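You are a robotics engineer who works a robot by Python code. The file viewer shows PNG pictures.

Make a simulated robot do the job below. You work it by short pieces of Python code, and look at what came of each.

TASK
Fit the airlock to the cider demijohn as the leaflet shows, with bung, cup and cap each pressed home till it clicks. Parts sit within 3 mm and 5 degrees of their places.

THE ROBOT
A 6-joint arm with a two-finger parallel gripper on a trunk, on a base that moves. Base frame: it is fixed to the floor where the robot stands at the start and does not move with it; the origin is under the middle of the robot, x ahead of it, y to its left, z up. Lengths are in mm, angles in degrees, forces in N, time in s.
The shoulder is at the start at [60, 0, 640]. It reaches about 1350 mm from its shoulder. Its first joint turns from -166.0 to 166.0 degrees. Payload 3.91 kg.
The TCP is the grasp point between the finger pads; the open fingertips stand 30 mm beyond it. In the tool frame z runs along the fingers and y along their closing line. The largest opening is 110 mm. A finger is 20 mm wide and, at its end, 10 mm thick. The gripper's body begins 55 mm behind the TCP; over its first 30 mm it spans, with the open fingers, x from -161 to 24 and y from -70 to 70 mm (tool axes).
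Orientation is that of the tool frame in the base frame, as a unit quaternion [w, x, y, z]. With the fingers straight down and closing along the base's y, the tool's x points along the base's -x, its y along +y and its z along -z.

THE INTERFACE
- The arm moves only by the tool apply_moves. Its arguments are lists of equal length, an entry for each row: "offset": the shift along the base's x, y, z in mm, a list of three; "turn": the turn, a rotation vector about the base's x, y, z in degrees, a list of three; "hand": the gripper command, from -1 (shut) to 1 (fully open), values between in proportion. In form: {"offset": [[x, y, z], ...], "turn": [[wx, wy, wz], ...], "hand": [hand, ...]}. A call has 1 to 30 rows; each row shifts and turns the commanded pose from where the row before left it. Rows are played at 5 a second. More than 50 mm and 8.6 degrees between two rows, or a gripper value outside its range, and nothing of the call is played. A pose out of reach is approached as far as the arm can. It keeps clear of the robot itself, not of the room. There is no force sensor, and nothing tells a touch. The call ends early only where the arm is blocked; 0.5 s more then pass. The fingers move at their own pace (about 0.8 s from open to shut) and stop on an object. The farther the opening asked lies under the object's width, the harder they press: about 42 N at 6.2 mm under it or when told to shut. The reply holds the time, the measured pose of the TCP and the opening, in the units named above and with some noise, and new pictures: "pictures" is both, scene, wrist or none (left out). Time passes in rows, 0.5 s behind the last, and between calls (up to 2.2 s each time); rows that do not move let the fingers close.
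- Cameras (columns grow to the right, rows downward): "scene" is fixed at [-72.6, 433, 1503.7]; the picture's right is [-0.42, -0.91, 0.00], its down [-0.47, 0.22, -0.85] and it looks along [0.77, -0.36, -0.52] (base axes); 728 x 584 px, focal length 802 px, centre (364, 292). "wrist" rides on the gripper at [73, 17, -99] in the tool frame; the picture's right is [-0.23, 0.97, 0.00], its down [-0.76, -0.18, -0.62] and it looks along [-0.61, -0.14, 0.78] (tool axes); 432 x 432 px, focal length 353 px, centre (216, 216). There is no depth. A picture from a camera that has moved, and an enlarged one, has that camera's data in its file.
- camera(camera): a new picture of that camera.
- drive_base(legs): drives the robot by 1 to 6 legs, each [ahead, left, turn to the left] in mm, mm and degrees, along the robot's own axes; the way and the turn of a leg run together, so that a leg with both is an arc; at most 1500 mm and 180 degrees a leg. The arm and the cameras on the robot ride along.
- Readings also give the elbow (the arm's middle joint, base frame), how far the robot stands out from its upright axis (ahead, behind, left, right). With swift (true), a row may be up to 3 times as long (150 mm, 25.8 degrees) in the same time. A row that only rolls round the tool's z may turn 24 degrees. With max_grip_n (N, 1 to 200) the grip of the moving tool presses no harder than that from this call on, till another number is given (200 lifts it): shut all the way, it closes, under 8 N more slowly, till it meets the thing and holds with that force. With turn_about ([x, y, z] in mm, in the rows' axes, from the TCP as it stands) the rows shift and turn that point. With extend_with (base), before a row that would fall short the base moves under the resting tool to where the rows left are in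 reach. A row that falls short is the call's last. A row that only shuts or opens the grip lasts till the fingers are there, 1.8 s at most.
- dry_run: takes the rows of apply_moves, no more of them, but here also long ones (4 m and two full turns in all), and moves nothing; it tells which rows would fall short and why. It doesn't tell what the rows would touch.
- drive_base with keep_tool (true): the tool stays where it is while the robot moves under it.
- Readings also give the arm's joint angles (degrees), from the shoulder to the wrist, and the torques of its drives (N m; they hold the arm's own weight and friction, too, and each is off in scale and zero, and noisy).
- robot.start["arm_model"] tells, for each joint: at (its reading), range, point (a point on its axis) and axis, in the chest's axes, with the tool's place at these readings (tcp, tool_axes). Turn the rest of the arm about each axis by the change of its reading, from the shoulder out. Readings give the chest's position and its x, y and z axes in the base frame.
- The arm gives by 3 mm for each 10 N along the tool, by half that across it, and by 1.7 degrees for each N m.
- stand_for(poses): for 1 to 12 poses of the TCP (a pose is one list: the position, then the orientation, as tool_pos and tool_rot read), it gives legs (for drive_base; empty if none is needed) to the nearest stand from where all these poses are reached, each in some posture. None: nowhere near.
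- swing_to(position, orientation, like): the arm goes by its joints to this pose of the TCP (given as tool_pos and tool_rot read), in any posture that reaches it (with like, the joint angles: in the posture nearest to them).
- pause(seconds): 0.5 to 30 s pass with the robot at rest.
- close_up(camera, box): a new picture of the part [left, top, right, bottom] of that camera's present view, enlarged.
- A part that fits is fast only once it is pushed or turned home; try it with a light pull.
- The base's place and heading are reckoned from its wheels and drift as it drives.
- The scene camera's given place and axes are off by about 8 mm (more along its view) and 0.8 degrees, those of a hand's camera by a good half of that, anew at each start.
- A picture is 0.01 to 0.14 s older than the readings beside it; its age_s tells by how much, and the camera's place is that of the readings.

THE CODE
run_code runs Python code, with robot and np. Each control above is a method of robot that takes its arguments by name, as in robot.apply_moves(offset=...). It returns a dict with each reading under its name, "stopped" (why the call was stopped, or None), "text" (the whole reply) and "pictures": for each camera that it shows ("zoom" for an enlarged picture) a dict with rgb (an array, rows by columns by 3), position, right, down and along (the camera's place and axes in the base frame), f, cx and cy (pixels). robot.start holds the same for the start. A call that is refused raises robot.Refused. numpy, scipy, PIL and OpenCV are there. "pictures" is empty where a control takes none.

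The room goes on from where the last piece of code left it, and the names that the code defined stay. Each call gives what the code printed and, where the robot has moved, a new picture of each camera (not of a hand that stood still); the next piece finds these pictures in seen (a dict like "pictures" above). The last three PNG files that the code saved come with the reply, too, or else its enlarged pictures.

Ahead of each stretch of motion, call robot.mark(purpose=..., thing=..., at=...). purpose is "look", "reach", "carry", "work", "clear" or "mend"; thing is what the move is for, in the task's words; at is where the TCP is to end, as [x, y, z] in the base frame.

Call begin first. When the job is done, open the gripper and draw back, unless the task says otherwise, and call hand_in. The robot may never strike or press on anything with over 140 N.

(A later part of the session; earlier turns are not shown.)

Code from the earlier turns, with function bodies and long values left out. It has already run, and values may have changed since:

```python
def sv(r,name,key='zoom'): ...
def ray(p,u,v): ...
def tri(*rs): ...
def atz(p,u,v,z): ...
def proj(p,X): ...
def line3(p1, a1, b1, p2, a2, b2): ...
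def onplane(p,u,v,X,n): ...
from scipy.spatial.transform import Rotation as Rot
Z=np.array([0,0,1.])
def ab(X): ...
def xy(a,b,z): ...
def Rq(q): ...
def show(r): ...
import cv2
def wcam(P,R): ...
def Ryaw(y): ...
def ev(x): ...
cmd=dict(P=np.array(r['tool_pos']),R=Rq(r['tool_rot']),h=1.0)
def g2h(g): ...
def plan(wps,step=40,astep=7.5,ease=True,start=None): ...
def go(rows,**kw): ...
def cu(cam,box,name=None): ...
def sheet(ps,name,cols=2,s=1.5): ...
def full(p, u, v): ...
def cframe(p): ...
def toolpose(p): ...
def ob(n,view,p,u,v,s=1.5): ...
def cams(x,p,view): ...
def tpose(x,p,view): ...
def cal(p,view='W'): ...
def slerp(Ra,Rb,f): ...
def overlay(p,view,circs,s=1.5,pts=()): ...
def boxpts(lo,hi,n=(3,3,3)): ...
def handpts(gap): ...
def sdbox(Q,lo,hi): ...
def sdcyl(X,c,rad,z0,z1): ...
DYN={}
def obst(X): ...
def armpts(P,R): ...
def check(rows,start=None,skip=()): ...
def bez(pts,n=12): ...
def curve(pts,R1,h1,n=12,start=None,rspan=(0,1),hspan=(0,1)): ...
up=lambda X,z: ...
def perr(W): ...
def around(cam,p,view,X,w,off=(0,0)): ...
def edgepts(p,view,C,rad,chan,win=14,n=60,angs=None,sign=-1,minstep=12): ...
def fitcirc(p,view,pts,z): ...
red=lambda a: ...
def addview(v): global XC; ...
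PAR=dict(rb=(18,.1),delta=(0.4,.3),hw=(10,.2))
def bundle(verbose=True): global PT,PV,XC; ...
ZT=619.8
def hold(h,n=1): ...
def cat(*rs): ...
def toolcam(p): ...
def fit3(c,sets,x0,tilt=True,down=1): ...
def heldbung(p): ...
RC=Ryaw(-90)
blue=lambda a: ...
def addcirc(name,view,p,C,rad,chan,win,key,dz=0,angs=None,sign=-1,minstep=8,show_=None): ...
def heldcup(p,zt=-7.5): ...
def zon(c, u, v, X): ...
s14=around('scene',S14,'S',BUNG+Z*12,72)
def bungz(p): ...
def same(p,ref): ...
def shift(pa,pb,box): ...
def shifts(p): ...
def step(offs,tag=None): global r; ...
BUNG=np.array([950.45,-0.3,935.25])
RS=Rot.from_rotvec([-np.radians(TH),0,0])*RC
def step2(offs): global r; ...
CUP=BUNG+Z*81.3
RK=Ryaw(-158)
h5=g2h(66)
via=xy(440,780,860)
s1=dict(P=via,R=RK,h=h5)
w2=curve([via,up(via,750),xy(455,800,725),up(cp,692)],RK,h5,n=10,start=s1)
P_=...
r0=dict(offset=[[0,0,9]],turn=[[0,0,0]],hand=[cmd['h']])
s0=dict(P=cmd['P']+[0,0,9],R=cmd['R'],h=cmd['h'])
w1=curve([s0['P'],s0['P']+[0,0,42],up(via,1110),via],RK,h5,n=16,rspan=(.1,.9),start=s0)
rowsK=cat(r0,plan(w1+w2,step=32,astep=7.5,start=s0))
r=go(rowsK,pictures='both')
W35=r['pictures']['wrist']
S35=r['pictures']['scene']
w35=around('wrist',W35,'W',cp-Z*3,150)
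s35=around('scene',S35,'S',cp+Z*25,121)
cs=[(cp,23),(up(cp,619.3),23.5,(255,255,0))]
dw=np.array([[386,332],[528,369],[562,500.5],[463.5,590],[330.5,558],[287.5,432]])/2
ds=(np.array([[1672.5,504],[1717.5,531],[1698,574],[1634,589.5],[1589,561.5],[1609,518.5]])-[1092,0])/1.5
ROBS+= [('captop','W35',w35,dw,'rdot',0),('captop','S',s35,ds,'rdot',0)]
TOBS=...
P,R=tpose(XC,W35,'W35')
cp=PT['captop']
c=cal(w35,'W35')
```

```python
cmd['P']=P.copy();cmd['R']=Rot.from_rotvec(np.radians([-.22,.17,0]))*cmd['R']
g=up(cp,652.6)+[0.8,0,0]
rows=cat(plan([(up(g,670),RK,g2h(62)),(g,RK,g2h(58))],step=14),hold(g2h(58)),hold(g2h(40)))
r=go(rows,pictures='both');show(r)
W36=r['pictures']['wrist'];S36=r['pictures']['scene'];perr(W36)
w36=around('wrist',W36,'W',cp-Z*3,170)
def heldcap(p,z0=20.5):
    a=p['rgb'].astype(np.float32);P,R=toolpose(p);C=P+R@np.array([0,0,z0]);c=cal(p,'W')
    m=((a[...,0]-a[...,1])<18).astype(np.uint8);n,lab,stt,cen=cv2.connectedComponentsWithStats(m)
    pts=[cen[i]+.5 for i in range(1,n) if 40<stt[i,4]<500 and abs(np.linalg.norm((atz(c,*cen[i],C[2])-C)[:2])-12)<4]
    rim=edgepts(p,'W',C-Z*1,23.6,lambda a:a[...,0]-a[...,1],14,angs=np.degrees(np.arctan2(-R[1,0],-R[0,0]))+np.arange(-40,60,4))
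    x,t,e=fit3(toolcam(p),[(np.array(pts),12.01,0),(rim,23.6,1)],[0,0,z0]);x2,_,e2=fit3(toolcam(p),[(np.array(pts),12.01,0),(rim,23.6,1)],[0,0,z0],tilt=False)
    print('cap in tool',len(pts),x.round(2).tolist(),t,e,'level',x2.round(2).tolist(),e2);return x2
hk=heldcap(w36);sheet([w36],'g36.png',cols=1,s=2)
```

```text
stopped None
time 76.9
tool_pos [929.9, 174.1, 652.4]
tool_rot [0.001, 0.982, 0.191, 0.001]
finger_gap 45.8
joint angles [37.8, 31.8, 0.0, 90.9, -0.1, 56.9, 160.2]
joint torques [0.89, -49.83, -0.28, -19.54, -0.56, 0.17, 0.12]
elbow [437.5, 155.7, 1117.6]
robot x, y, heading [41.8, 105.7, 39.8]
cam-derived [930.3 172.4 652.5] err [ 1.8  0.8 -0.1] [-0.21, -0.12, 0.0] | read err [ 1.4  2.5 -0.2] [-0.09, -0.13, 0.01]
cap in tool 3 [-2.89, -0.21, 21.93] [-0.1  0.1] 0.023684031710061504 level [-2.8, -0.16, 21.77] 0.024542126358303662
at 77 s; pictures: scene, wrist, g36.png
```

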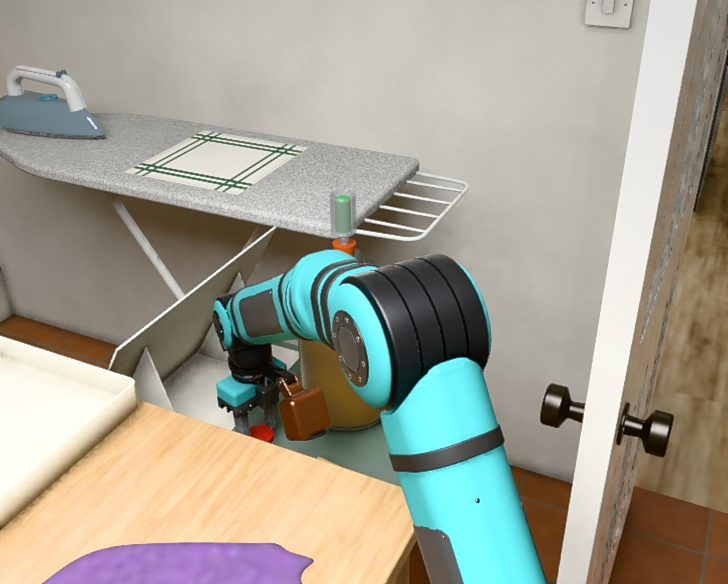

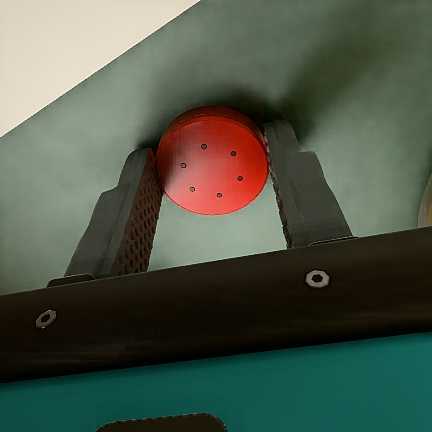

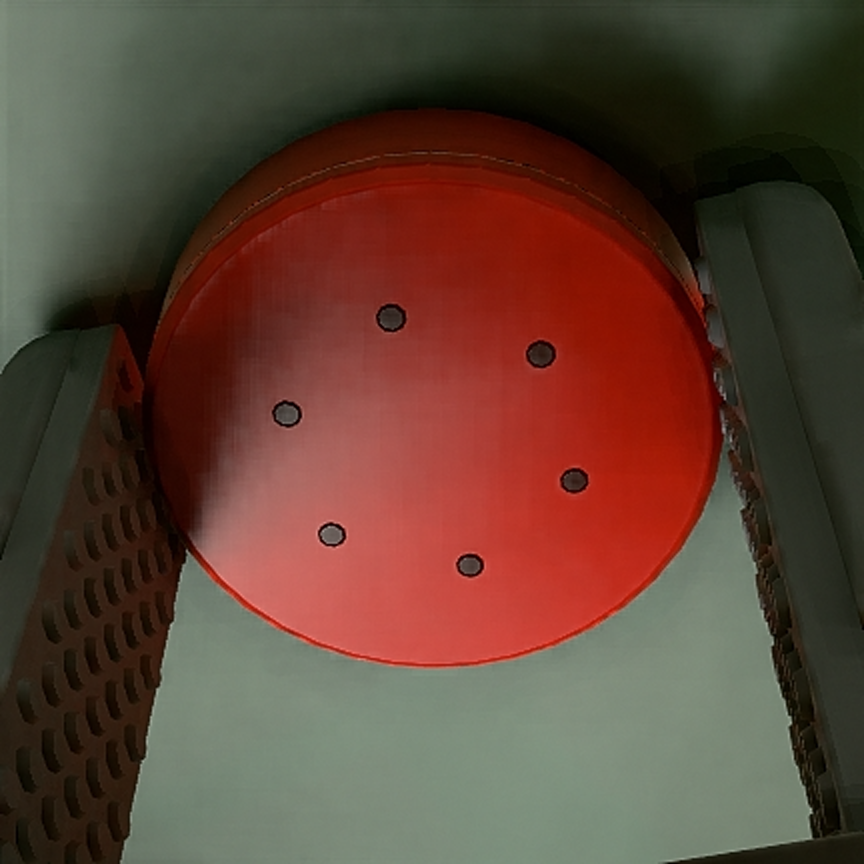

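```python
h=cmd['h'];DYN.pop('cap');cmd['P']=np.array([930.1,173.0,652.5]);hk=np.array([-2.8,-0.1,21.6])
tgt=CUP-RC.apply(hk*[1,1,0])+[-1.0,0,0];print(tgt)
wa=[(up(cmd['P'],685),RK,h)]+curve([up(cmd['P'],685),xy(455,800,725),up(via,750),via],RK,h,n=10)
wb=curve([via,up(via,1120),up(tgt,1135),up(tgt,1066)],RC,h,n=20,start=dict(P=via,R=RK,h=h),rspan=(.2,.9))
rowsC=cat(plan(wa+wb,step=32,astep=7.5),dict(offset=[[0,0,-6]],turn=[[0,0,0]],hand=[h]));check(rowsC);print(robot.dry_run(**rowsC)['text'])
P_=cmd['P'].copy()
for o in rowsC['offset']: P_=P_+o;print((np.linalg.norm((P_-CUP)[:2]).round().item(),(P_[2]-34-CUP[2]).round().item()),end=' ')
```

```text
[ 949.6    2.5 1016.5]
23 rows; reach 1087 [((13.0, 22), ('fing', 'cupon')), ((21.3, 3), ('cam', 'leaf')), ((30.8, 0), ('box', 'jar')), ((31.8, 0), ('body', 'jar')), ((32.5, 0), ('wrist', 'leaf')), ((34.8, 0), ('fore', 'leaf')), ((37.9, 0), ('wrist', 'jar'))]
every row is in reach
(174.0, -382.0) (174.0, -353.0) (176.0, -326.0) (178.0, -297.0) (180.0, -266.0) (181.0, -235.0) (181.0, -203.0) (181.0, -172.0) (179.0, -140.0) (174.0, -109.0) (167.0, -78.0) (157.0, -48.0) (144.0, -19.0) (126.0, 6.0) (106.0, 26.0) (86.0, 39.0) (65.0, 48.0) (47.0, 50.0) (30.0, 49.0) (17.0, 42.0) (7.0, 31.0) (3.0, 15.0) (3.0, 9.0)
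at 77 s; pictures: scene, wrist
```

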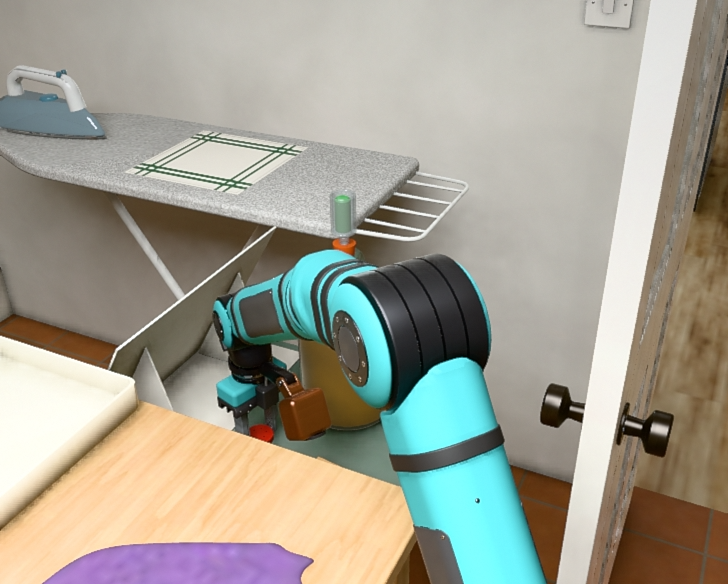

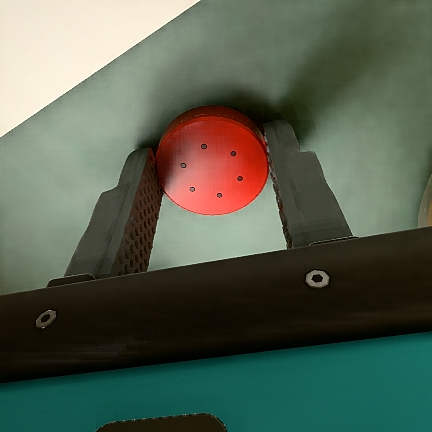

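```python
robot.mark(purpose='carry',thing='cap',at=[950.5,2.5,1041.5])
r=go(rowsC,pictures='both');show(r)
W37=r['pictures']['wrist'];S37=r['pictures']['scene'];perr(W37)
P,R=toolpose(W37);K=P+R@hk
w37=around('wrist',W37,'W',K-Z*14,180);s37=around('scene',S37,'S',CUP+Z*0,90)
cs=[(CUP,19.9),(CUP-Z*61,19.85),(K-Z*1,23.6,(0,255,255)),(K-Z*12,23.6,(255,255,0))]
sheet([overlay(w37,'W',cs,2),overlay(s37,'S',cs,1.5)],'g37.png',s=1);print(K-CUP)
```

```text
stopped None
time 82.0
tool_pos [948.4, 3.4, 1059.1]
tool_rot [-0.002, 0.707, 0.707, 0.001]
finger_gap 46.2
joint angles [49.2, 29.7, 0.0, 50.7, 0.3, 99.4, 80.8]
joint torques [0.87, -49.65, 0.76, -20.54, -0.5, -0.01, 0.19]
elbow [417.0, 88.0, 1133.3]
robot x, y, heading [41.8, 105.7, 39.8]
cam-derived [ 948.9    2.3 1058.7] err [-0.7 -0.2 -1.3] [0.26, -0.0, 0.05] | read err [-1.2  0.9 -0.9] [0.24, 0.08, -0.0]
[-1.7 -0.1 20.5]
at 82 s; pictures: scene, wrist
```

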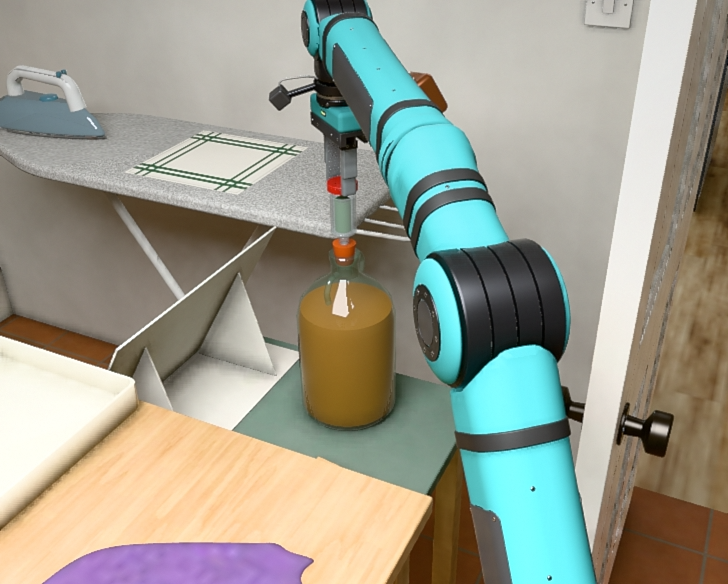

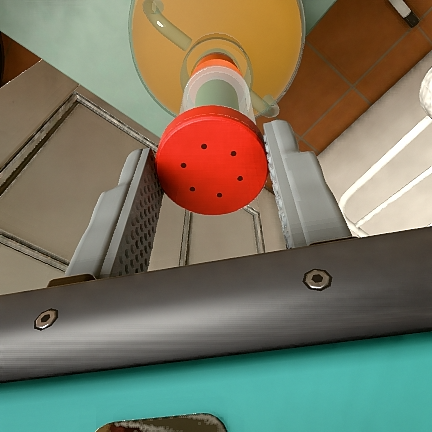

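View /workdir/runs/start0/g37.png

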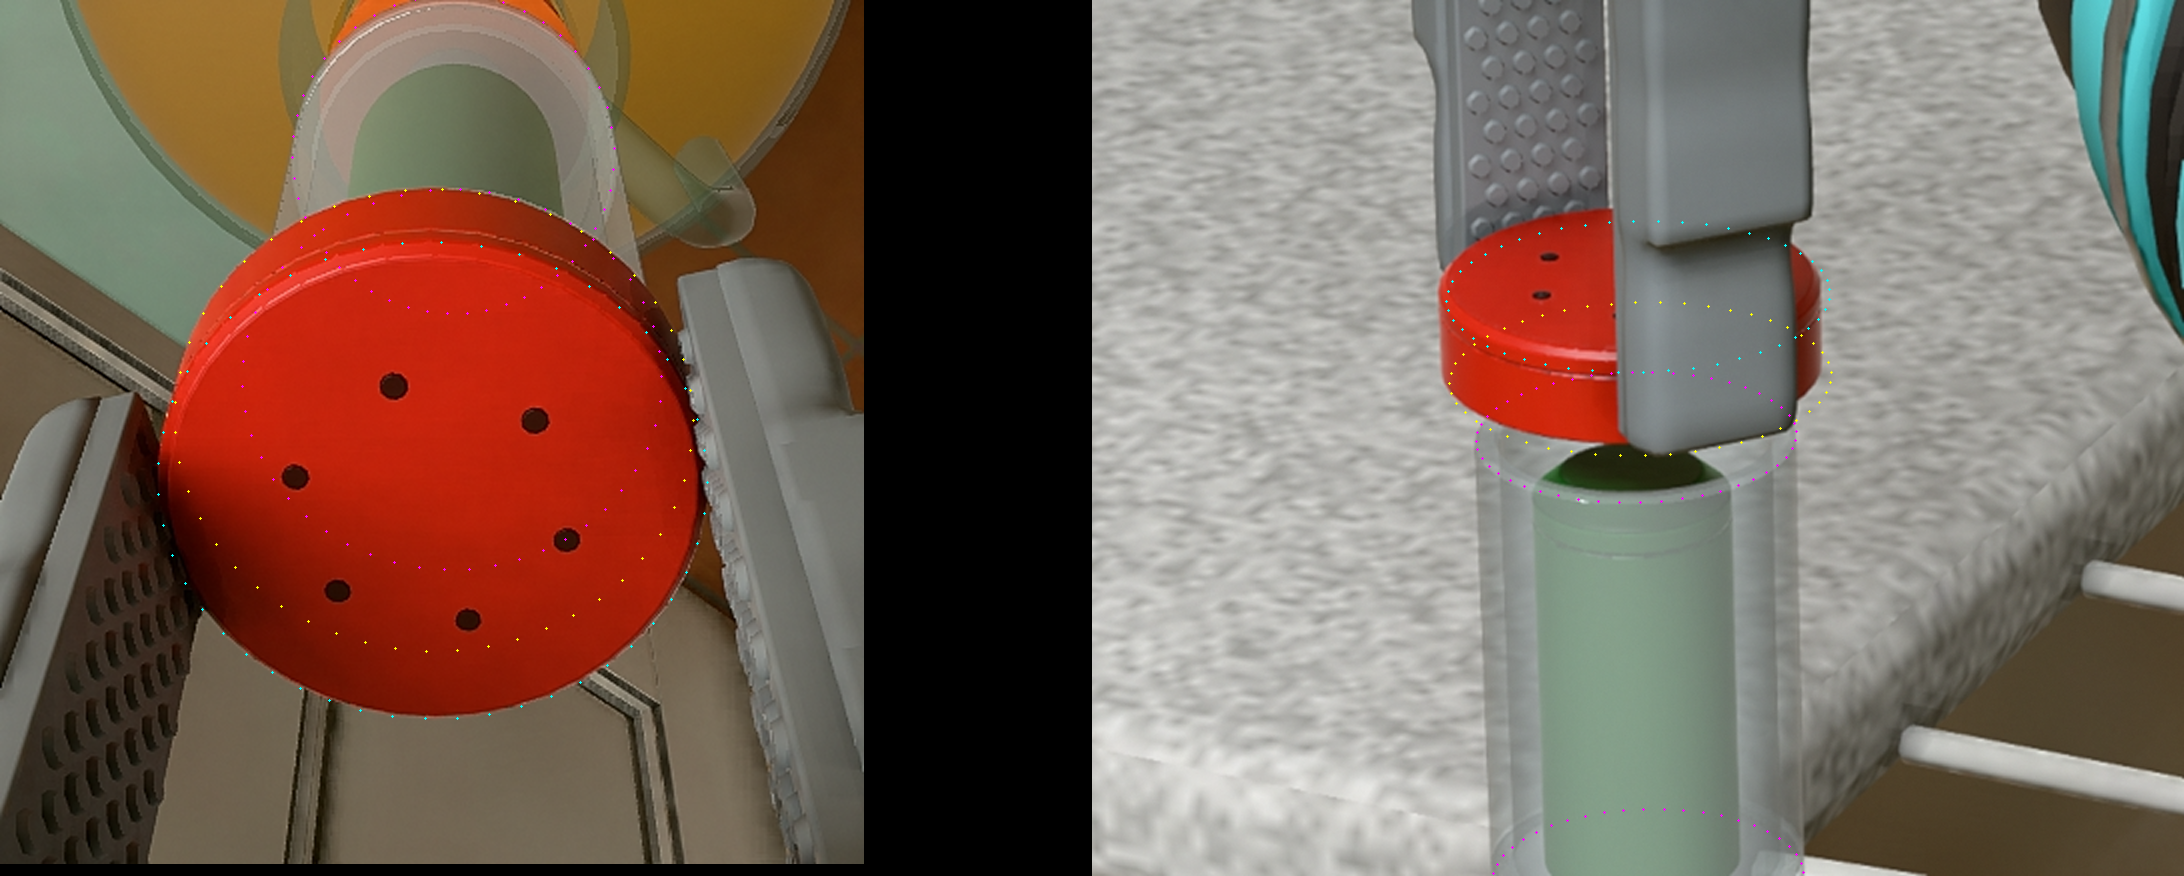

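```python
r=go(dict(offset=[[1.0,-.7,-4],[.4,-.25,-3.5]],turn=[[-.1,0,0]]*2,hand=[h]*2),pictures='both');show(r)
W38=r['pictures']['wrist'];S38=r['pictures']['scene'];perr(W38)
P,R=toolpose(W38);K=P+R@hk
w38=around('wrist',W38,'W',K-Z*18,180);s38=around('scene',S38,'S',CUP+Z*0,90)
cs=[(CUP,19.9),(CUP-Z*61,19.85),(K-Z*1,23.6,(0,255,255)),(K-Z*12,23.6,(255,255,0))]
sheet([overlay(w38,'W',cs,2),overlay(s38,'S',cs[:2]+[(CUP+Z*13.5,23.6,(0,255,255)),(CUP+Z*2.5,23.6,(255,255,0))],1.5)],'g37.png',s=1);print(K-CUP)
```

```text
stopped None
time 82.7
tool_pos [950.6, 2.4, 1052.4]
tool_rot [-0.002, 0.708, 0.707, 0.001]
finger_gap 46.2
joint angles [49.2, 29.7, 0.0, 51.4, 0.3, 98.7, 80.9]
joint torques [0.75, -49.47, -0.18, -21.17, -0.5, -0.01, 0.11]
elbow [419.0, 88.1, 1129.6]
robot x, y, heading [41.8, 105.7, 39.8]
cam-derived [ 950.6    3.1 1052.1] err [-0.3  1.5 -0.4] [0.45, 0.18, -0.07] | read err [-0.4  0.8 -0.1] [0.44, 0.08, -0.08]
[-0.   0.7 14. ]
at 83 s; pictures: scene, wrist
```

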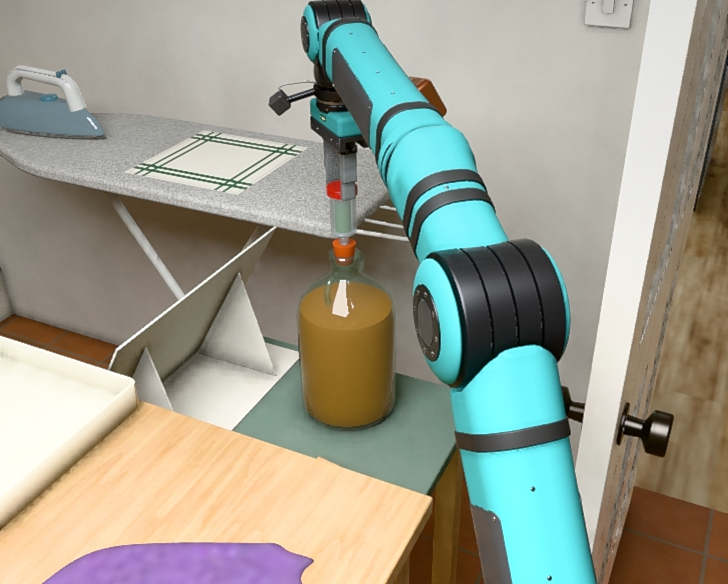

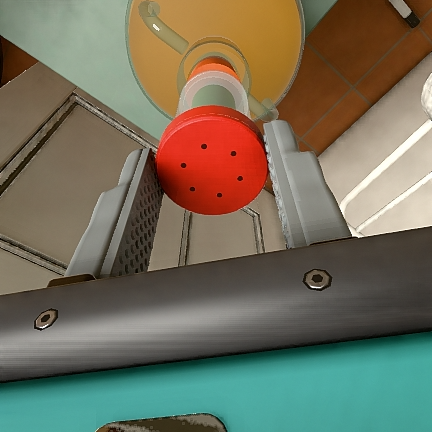

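View /workdir/runs/start0/g37.png

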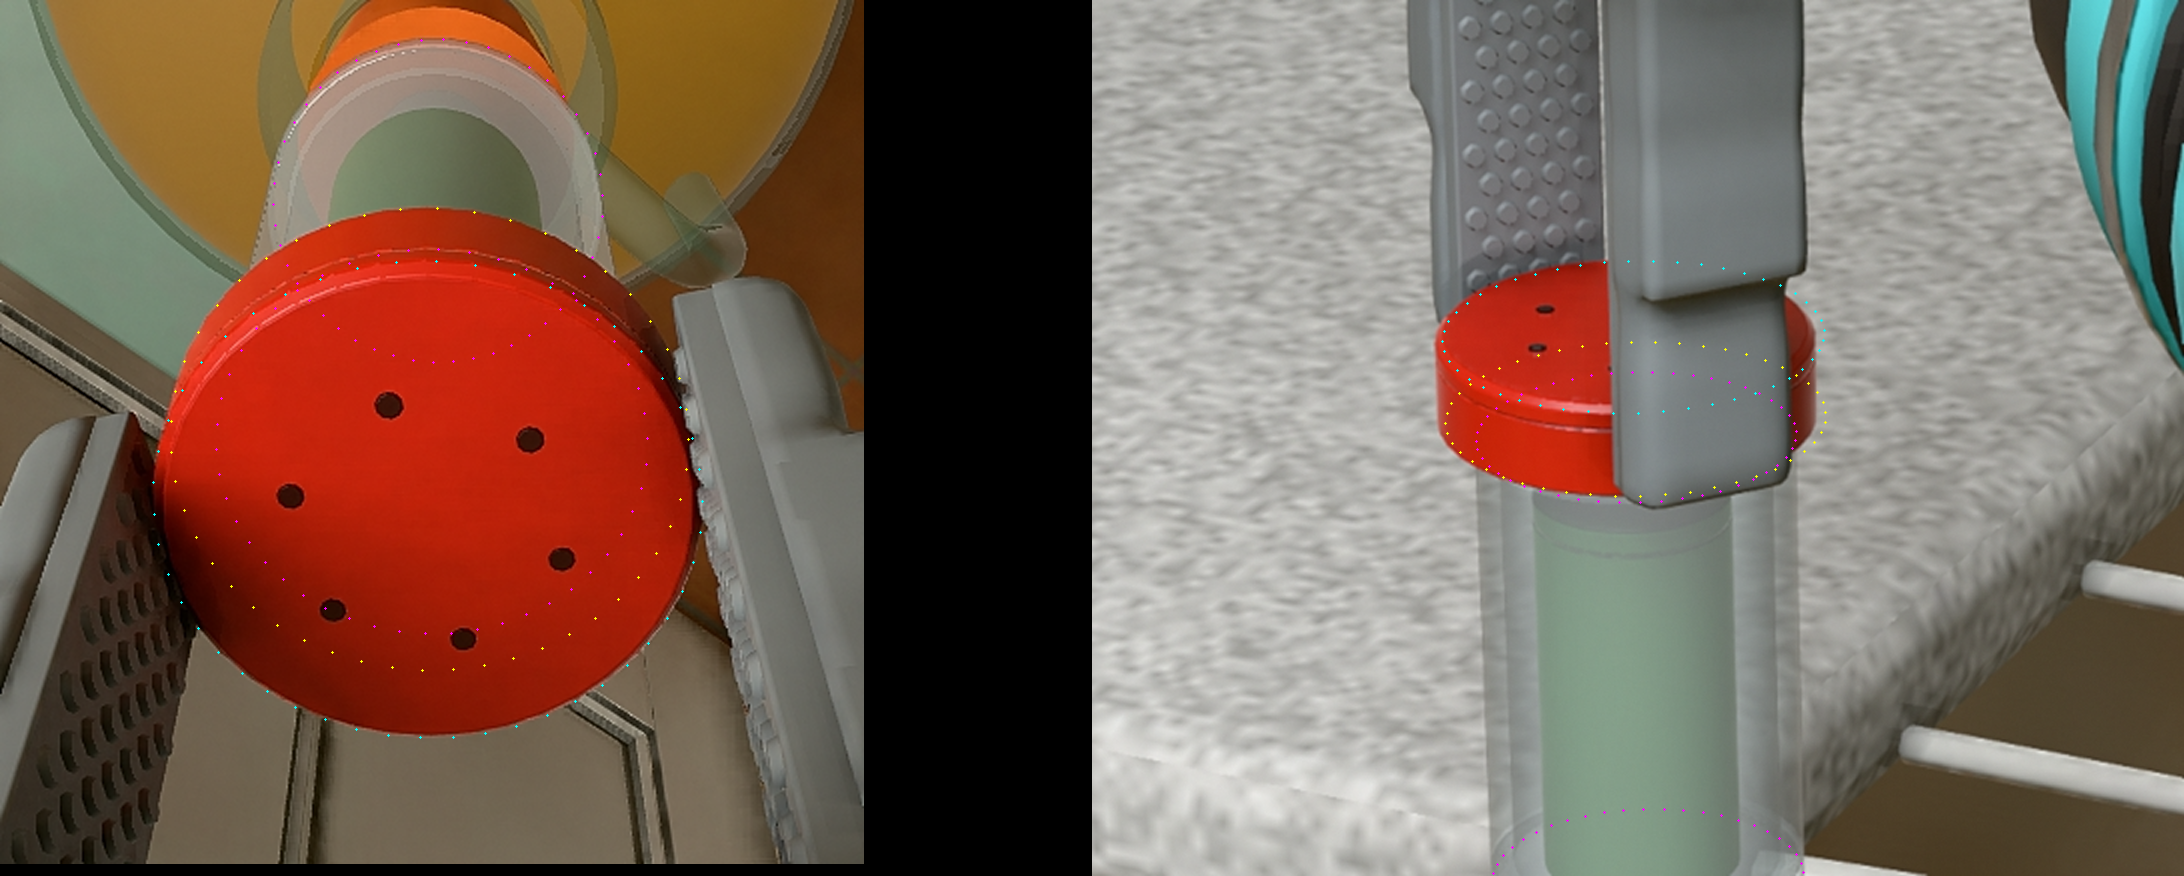

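```python
r=go(dict(offset=[[-.1,-0.9,-1.5]],turn=[[0,0,0]],hand=[h]),pictures='both');show(r)
W39=r['pictures']['wrist'];S39=r['pictures']['scene'];perr(W39)
P,R=toolpose(W39);K=P+R@hk
w39=around('wrist',W39,'W',K-Z*18,180);s39=around('scene',S39,'S',CUP+Z*0,90)
cs=[(CUP,19.9),(CUP-Z*61,19.85),(K-Z*1,23.6,(0,255,255)),(K-Z*12,23.6,(255,255,0))]
sheet([overlay(w39,'W',cs,2),overlay(s39,'S',cs[:2]+[(CUP+Z*12,23.6,(0,255,255)),(CUP+Z*1,23.6,(255,255,0))],1.5)],'g37.png',s=1);print(K-CUP)
```

```text
stopped None
time 83.4
tool_pos [949.7, 1.5, 1050.9]
tool_rot [-0.002, 0.708, 0.707, 0.001]
finger_gap 46.2
joint angles [49.3, 29.6, 0.0, 51.7, 0.3, 98.5, 80.8]
joint torques [1.78, -48.27, -0.5, -21.61, -0.53, 0.05, 0.01]
elbow [416.7, 84.0, 1133.9]
robot x, y, heading [41.8, 105.7, 39.8]
cam-derived [ 949.6    2.3 1050.1] err [-1.2  1.6 -0.9] [0.43, 0.13, 0.05] | read err [-1.1  0.8 -0.1] [0.44, 0.08, -0.08]
[-1.  -0.1 12. ]
at 83 s; pictures: scene, wrist
```

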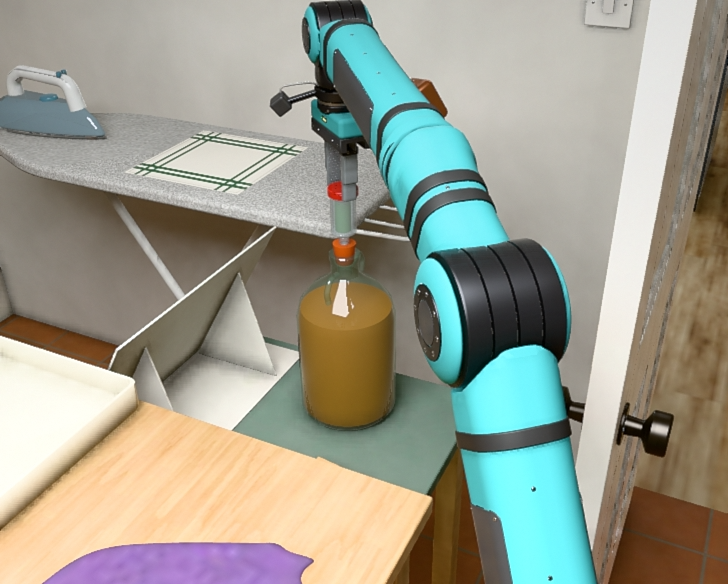

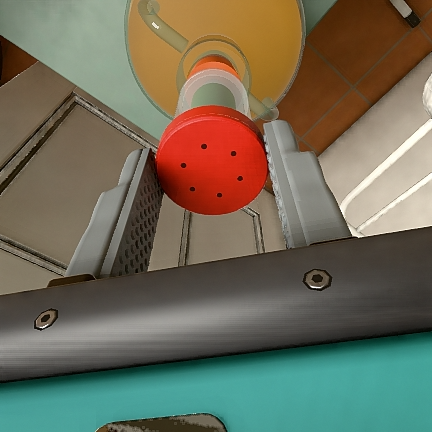

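View /workdir/runs/start0/g37.png

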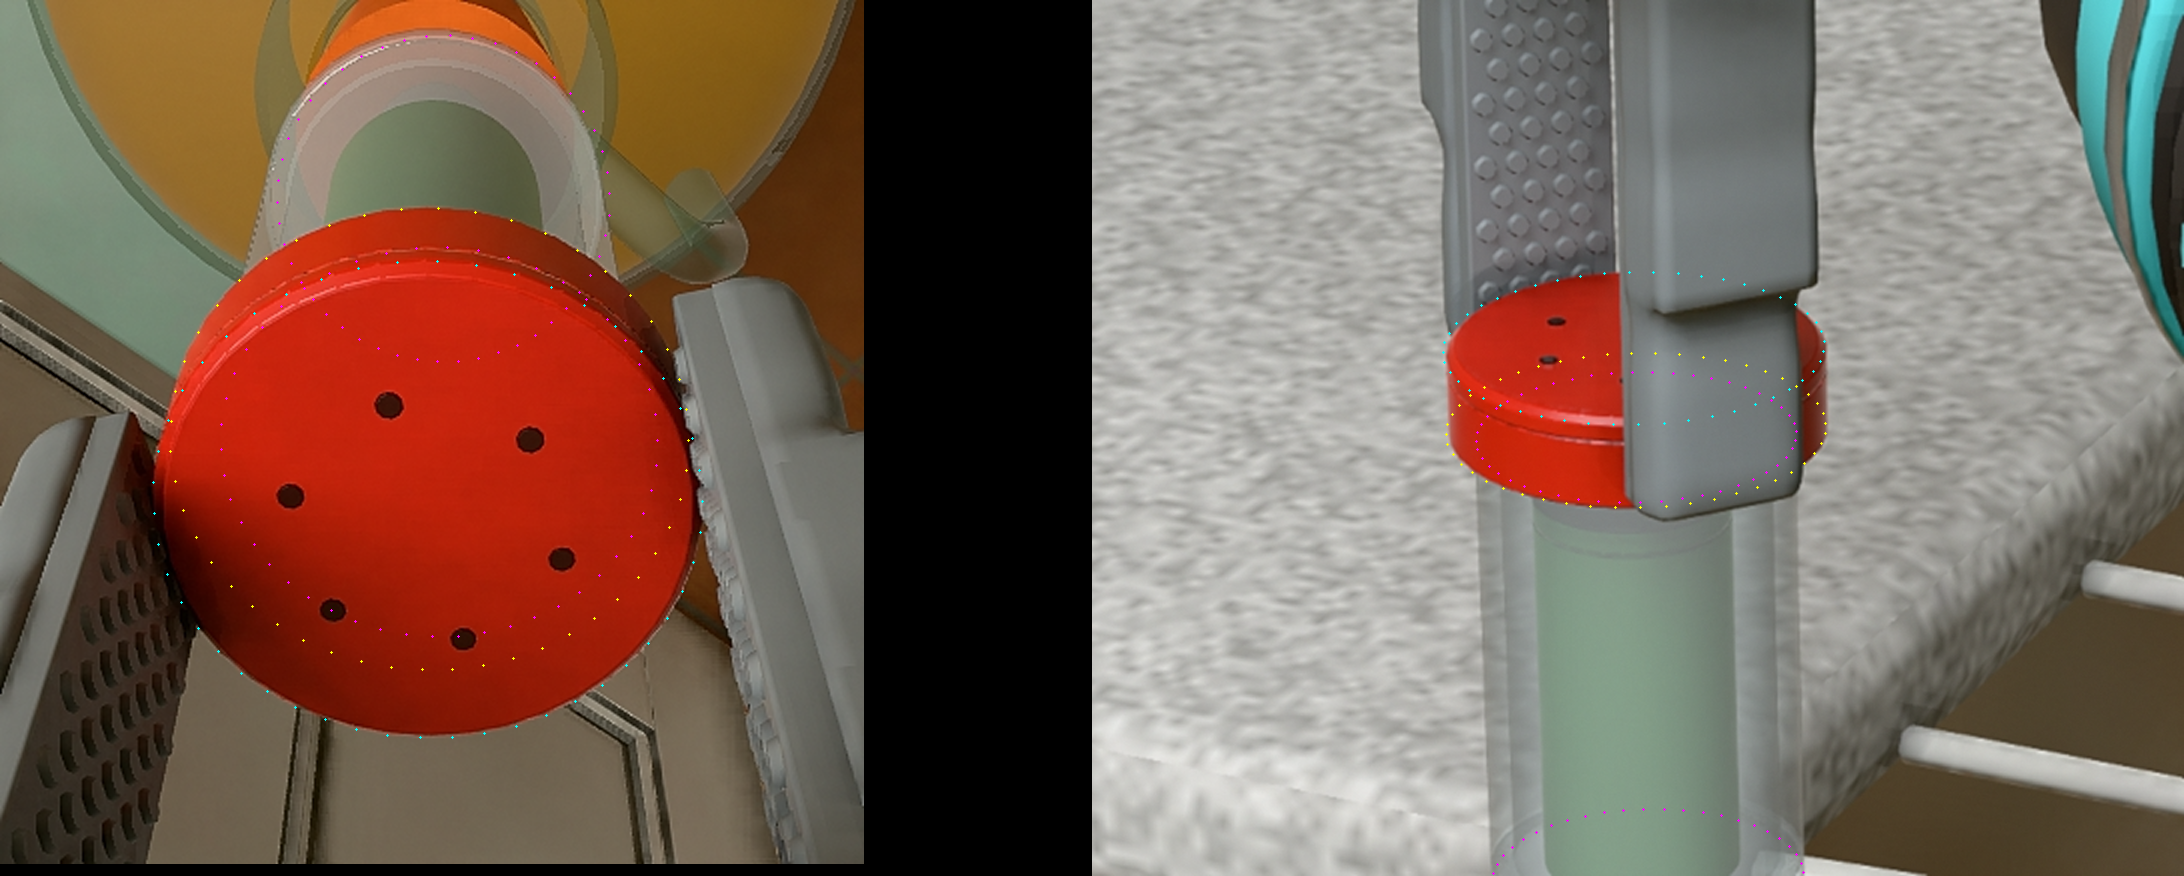

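```python
robot.mark(purpose='work',thing='cap',at=[950.2,2.0,1040.8])
def capz(p):
    c=cal(p,'S');best=None;a=p['rgb'].astype(np.float32);m=(a[...,0]-a[...,1]>60)&(a[...,1]<70)
    u0=proj(c,CUP)[0];cols=np.arange(int(u0-110),int(u0-25));zs=[]
    for u in cols[::4]:
        vs=np.where(m[:int(proj(c,CUP-Z*30)[1]),u])[0]
        if len(vs)==0: continue
        o,d=ray(c,u+.5,vs.max()+1);q=(o-CUP)[:2];A_=d[:2]@d[:2];B_=q@d[:2];t=(-B_-np.sqrt(max(B_*B_-A_*(q@q-23.5**2),0)))/A_;zs.append((o+d*t)[2]-CUP[2])
    return round(float(np.median(zs)),2)
def step3(offs,hands=None):
    global r
    r=go(dict(offset=[list(map(float,o)) for o in offs],turn=[[0,0,0]]*len(offs),hand=hands or [cmd['h']]*len(offs)),pictures='both')
    print(r['time'],'cmd',cmd['P'],'tool',r['tool_pos'],toolpose(r['pictures']['wrist'])[0],r['joint torques'],r['finger_gap'])
    p=around('scene',r['pictures']['scene'],'S',CUP,90);q=around('scene',r['pictures']['scene'],'S',np.array([950.55,-0.15,935.3])+Z*12,72)
    print('cap lower edge vs rim',capz(p),'bung',bungz(q),end=' ');shifts(q);return p,q
print(capz(s39))
s40,q40=step3([(0,0,-2),(0,0,-3),(0,0,-3),(0,0,-3),(0,0,-3),(0,0,-3),(0,0,0)])
sheet([s39,s40],'g40.png',s=1.3)
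```

```text
1.14
84.9 cmd [ 950.9    0.7 1034. ] tool [948.8, 2.0, 1042.5] [ 949.4    3.4 1041.7] [1.87, -34.9, 0.06, -11.82, -0.79, 0.15, 0.1] 46.2
cap lower edge vs rim -8.25 bung ([0.08, 935.14], 30, 0.033) finger (-0.22, 0, 0.72) cup (0.05, 0, 0.99) bung (0.03, -1, 0.99)
at 85 s; pictures: scene, wrist, g40.png
```

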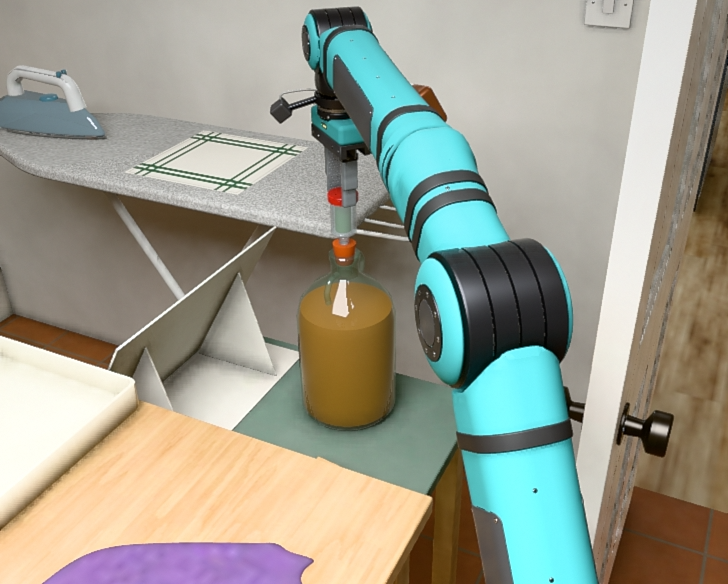

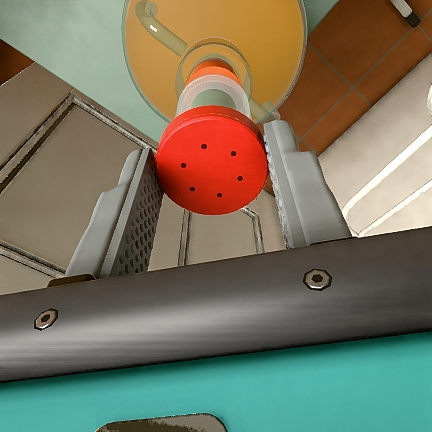

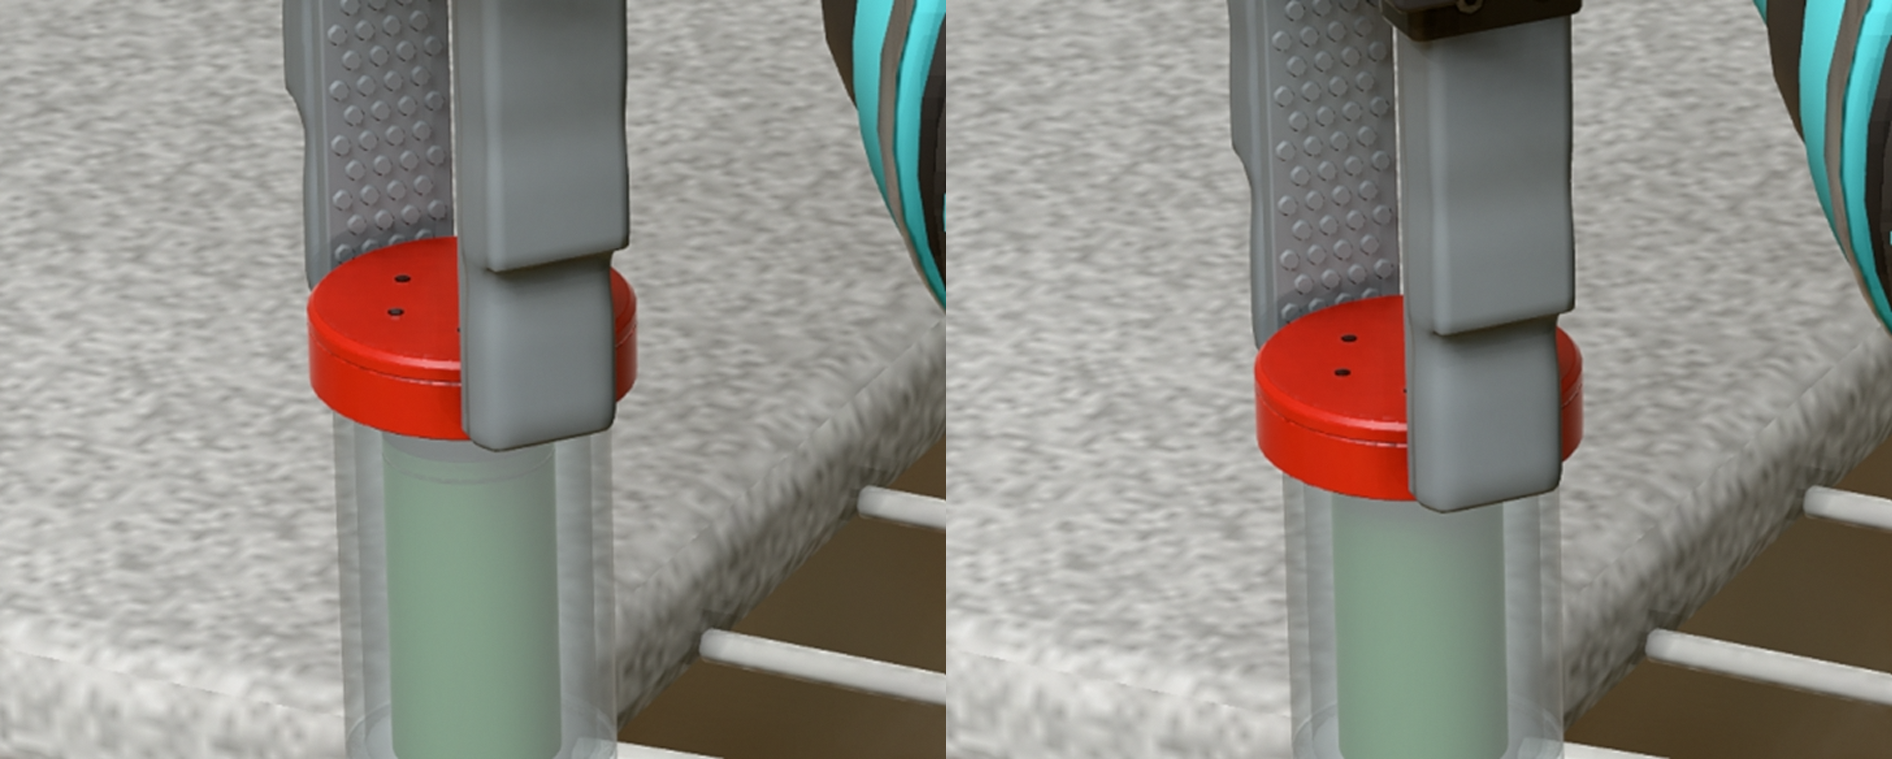

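```python
dz=1043.2-cmd['P'][2]
s41,q41=step3([(0,0,dz*f) for f in (.4,.3,.2,.1)])
sheet([s40,s41],'g41.png',s=1.3)
```

```text
86.2 cmd [ 950.9    0.7 1043.2] tool [952.2, -0.2, 1043.8] [ 951.5    0.8 1042.7] [1.52, -49.42, 0.52, -22.4, -0.58, -0.11, 0.12] 46.2
cap lower edge vs rim -5.29 bung ([0.74, 932.73], 12, 0.203) finger (0.55, 2, 0.71) cup (2.8, 1, 0.93) bung (2.64, 0, 0.99)
at 86 s; pictures: scene, wrist, g41.png
```

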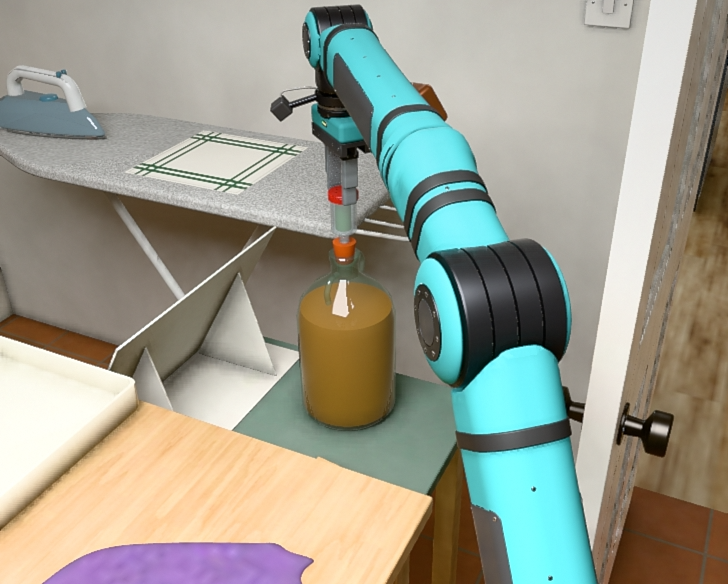

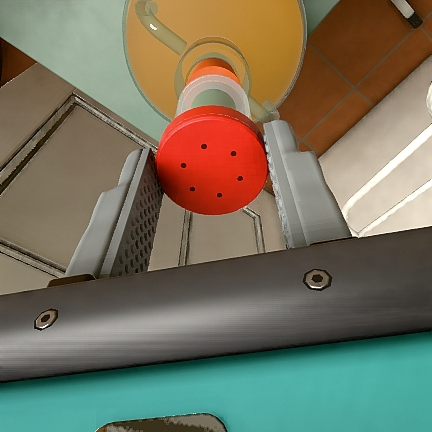

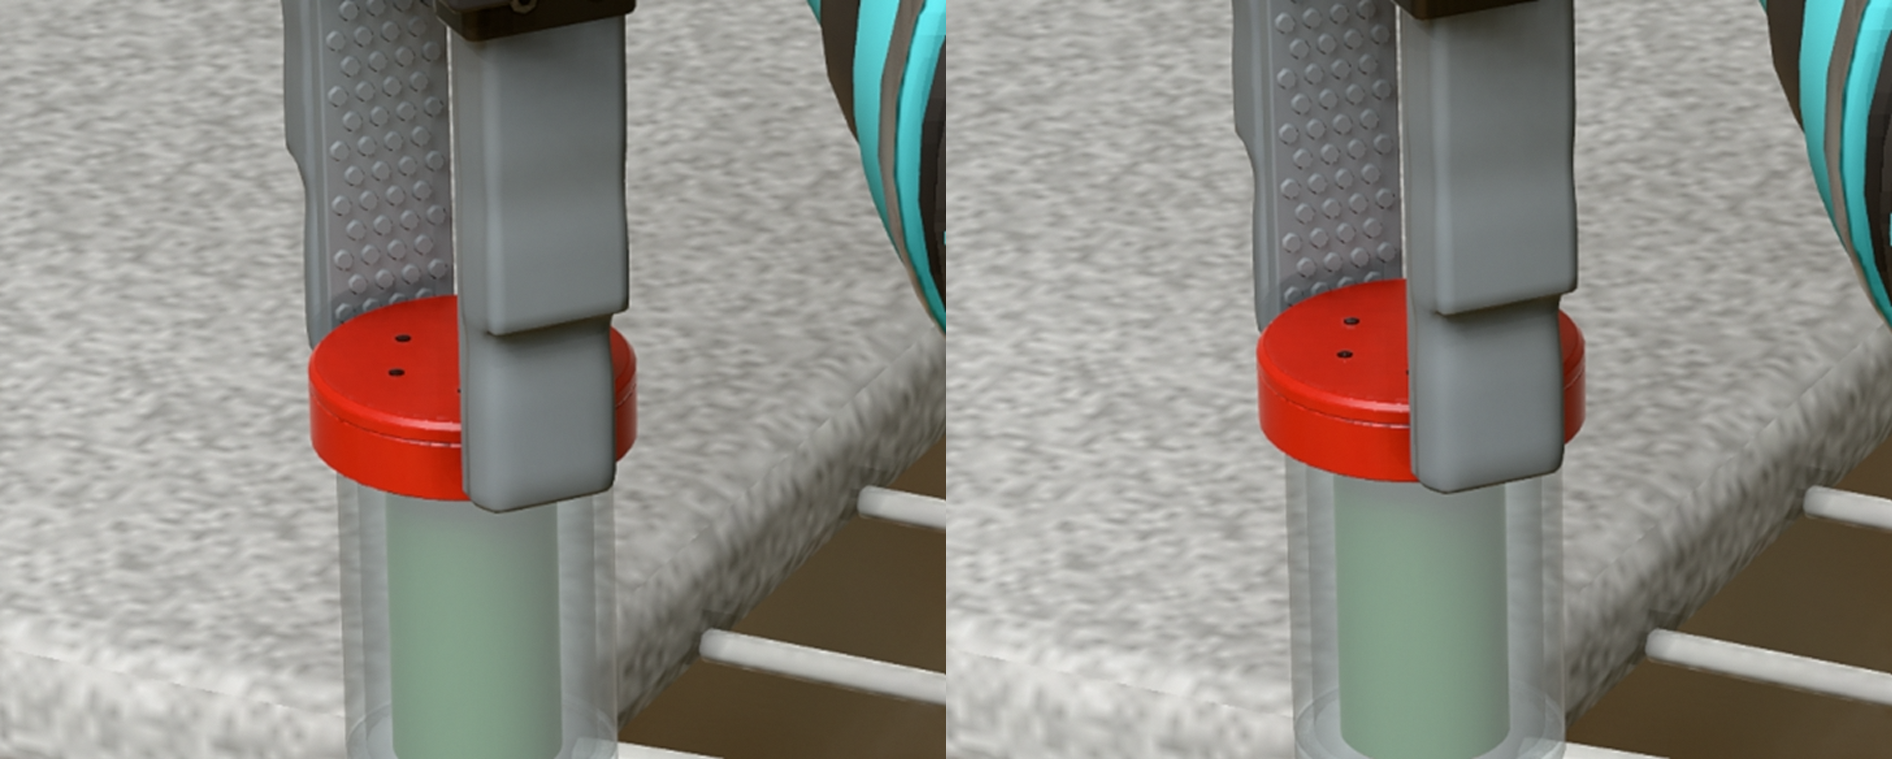

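```python
print(r['text'])
print('neck',shift(s14,q41,(205,470,245,560)),shift(s14,q41,(480,420,580,560)),'| at press',shift(s14,q40,(480,420,580,560)))
W41=r['pictures']['wrist'];w41=cu('wrist',[160,20,270,130])
sheet([cv2.resize(q40['rgb'],None,fx=1,fy=1),q41['rgb'],cv2.resize(w41['rgb'],None,fx=1.35,fy=1.35)],'g42.png',cols=3,s=1)
```

```text
time: 86.2
tool_pos: [952.2, -0.2, 1043.8]
tool_rot: [-0.002, 0.708, 0.706, 0.001]
finger_gap: 46.2
joint angles: [49.4, 29.6, 0.0, 52.4, 0.4, 97.9, 80.7]
joint torques: [1.52, -49.42, 0.52, -22.4, -0.58, -0.11, 0.12]
elbow: [417.1, 87.3, 1130.9]
joints allow a turn about the tool's z of: [90.0, -250.0]
robot x, y, heading: [41.8, 105.7, 39.8]
stands out: [717.0, 305.0, 305.0, 801.0]
chest position: [91.9, 141.2, 640.0]
chest axes: [[0.7662, 0.6426, -0.0038], [-0.6426, 0.7662, 0.0033], [0.005, -0.0001, 1.0]]
neck (0.04, 0, 0.98) (0.0, 0, 0.99) | at press (-0.0, 0, 0.99)
at 86 s; pictures: none, as the robot has not moved
```

View /workdir/runs/start0/g42.png

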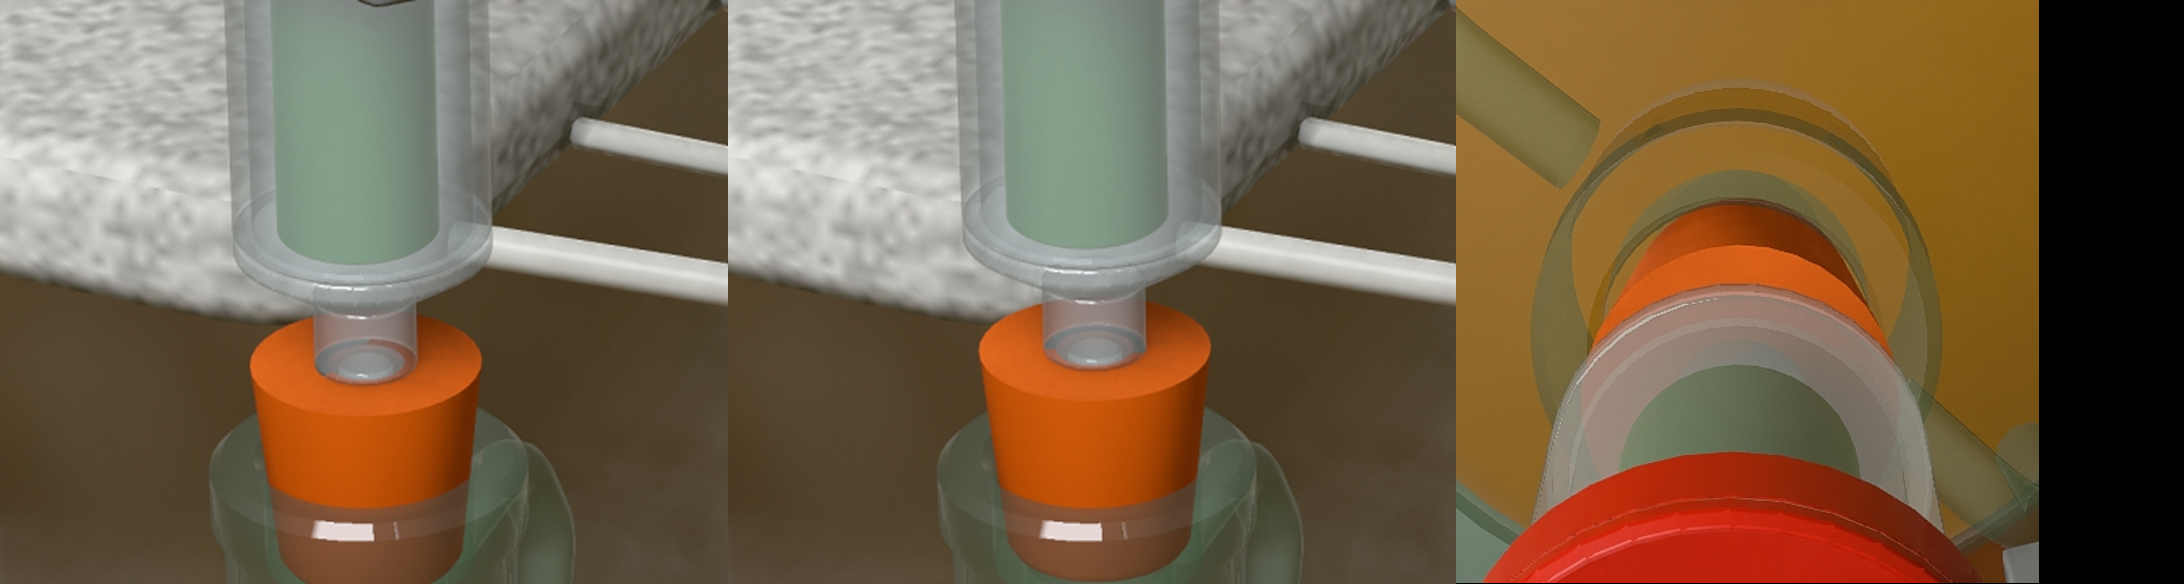

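```python
robot.mark(purpose='mend',thing='bung',at=[950.2,2.0,1042.5])
dzs=[5,11,8,0,-7,-8,-5,-3]
s42,q42=step3([((-0.5 if i==4 else 0),(0.1 if i==4 else 0),d) for i,d in enumerate(dzs)])
w42=cu('wrist',[160,20,270,130])
sheet([q42['rgb'],cv2.resize(w42['rgb'],None,fx=1.35,fy=1.35)],'g43.png',cols=2,s=1.3)
DYN['cupon']=(BUNG,20,954,1018);DYN['capon']=(BUNG,23.6,1008,1022.5)
PS=BUNG+[0,0,1.3]-RS.apply([-1,0,24])
st=dict(P=np.array([950.2,2.0,1042.5]),R=RC,h=g2h(74))
wps=curve([st['P'],st['P']+[0,22,-25],PS+[0,0,3]],RS,g2h(74),n=10,start=st);check(plan(wps,step=30,astep=7,start=st),start=st,skip=('bung',))
```

```text
88.1 cmd [ 950.4    0.8 1044.2] tool [951.0, 0.4, 1045.4] [ 951.8    1.2 1044.7] [1.26, -50.48, 0.3, -21.94, -0.54, 0.09, 0.19] 46.2
cap lower edge vs rim -4.47 bung ([1.0, 933.47], 9, 0.055) finger (0.84, 3, 0.7) cup (3.65, 3, 0.92) bung (3.53, 2, 0.99)
11 rows; reach 1062 [((13.2, 3), ('fing', 'capon')), ((13.3, 10), ('fing', 'jar')), ((16.8, 3), ('fing', 'cupon')), ((25.1, 9), ('box', 'capon')), ((28.0, 7), ('body', 'capon')), ((30.5, 8), ('box', 'cupon')), ((33.1, 7), ('body', 'cupon'))]
at 88 s; pictures: scene, wrist, g43.png
```

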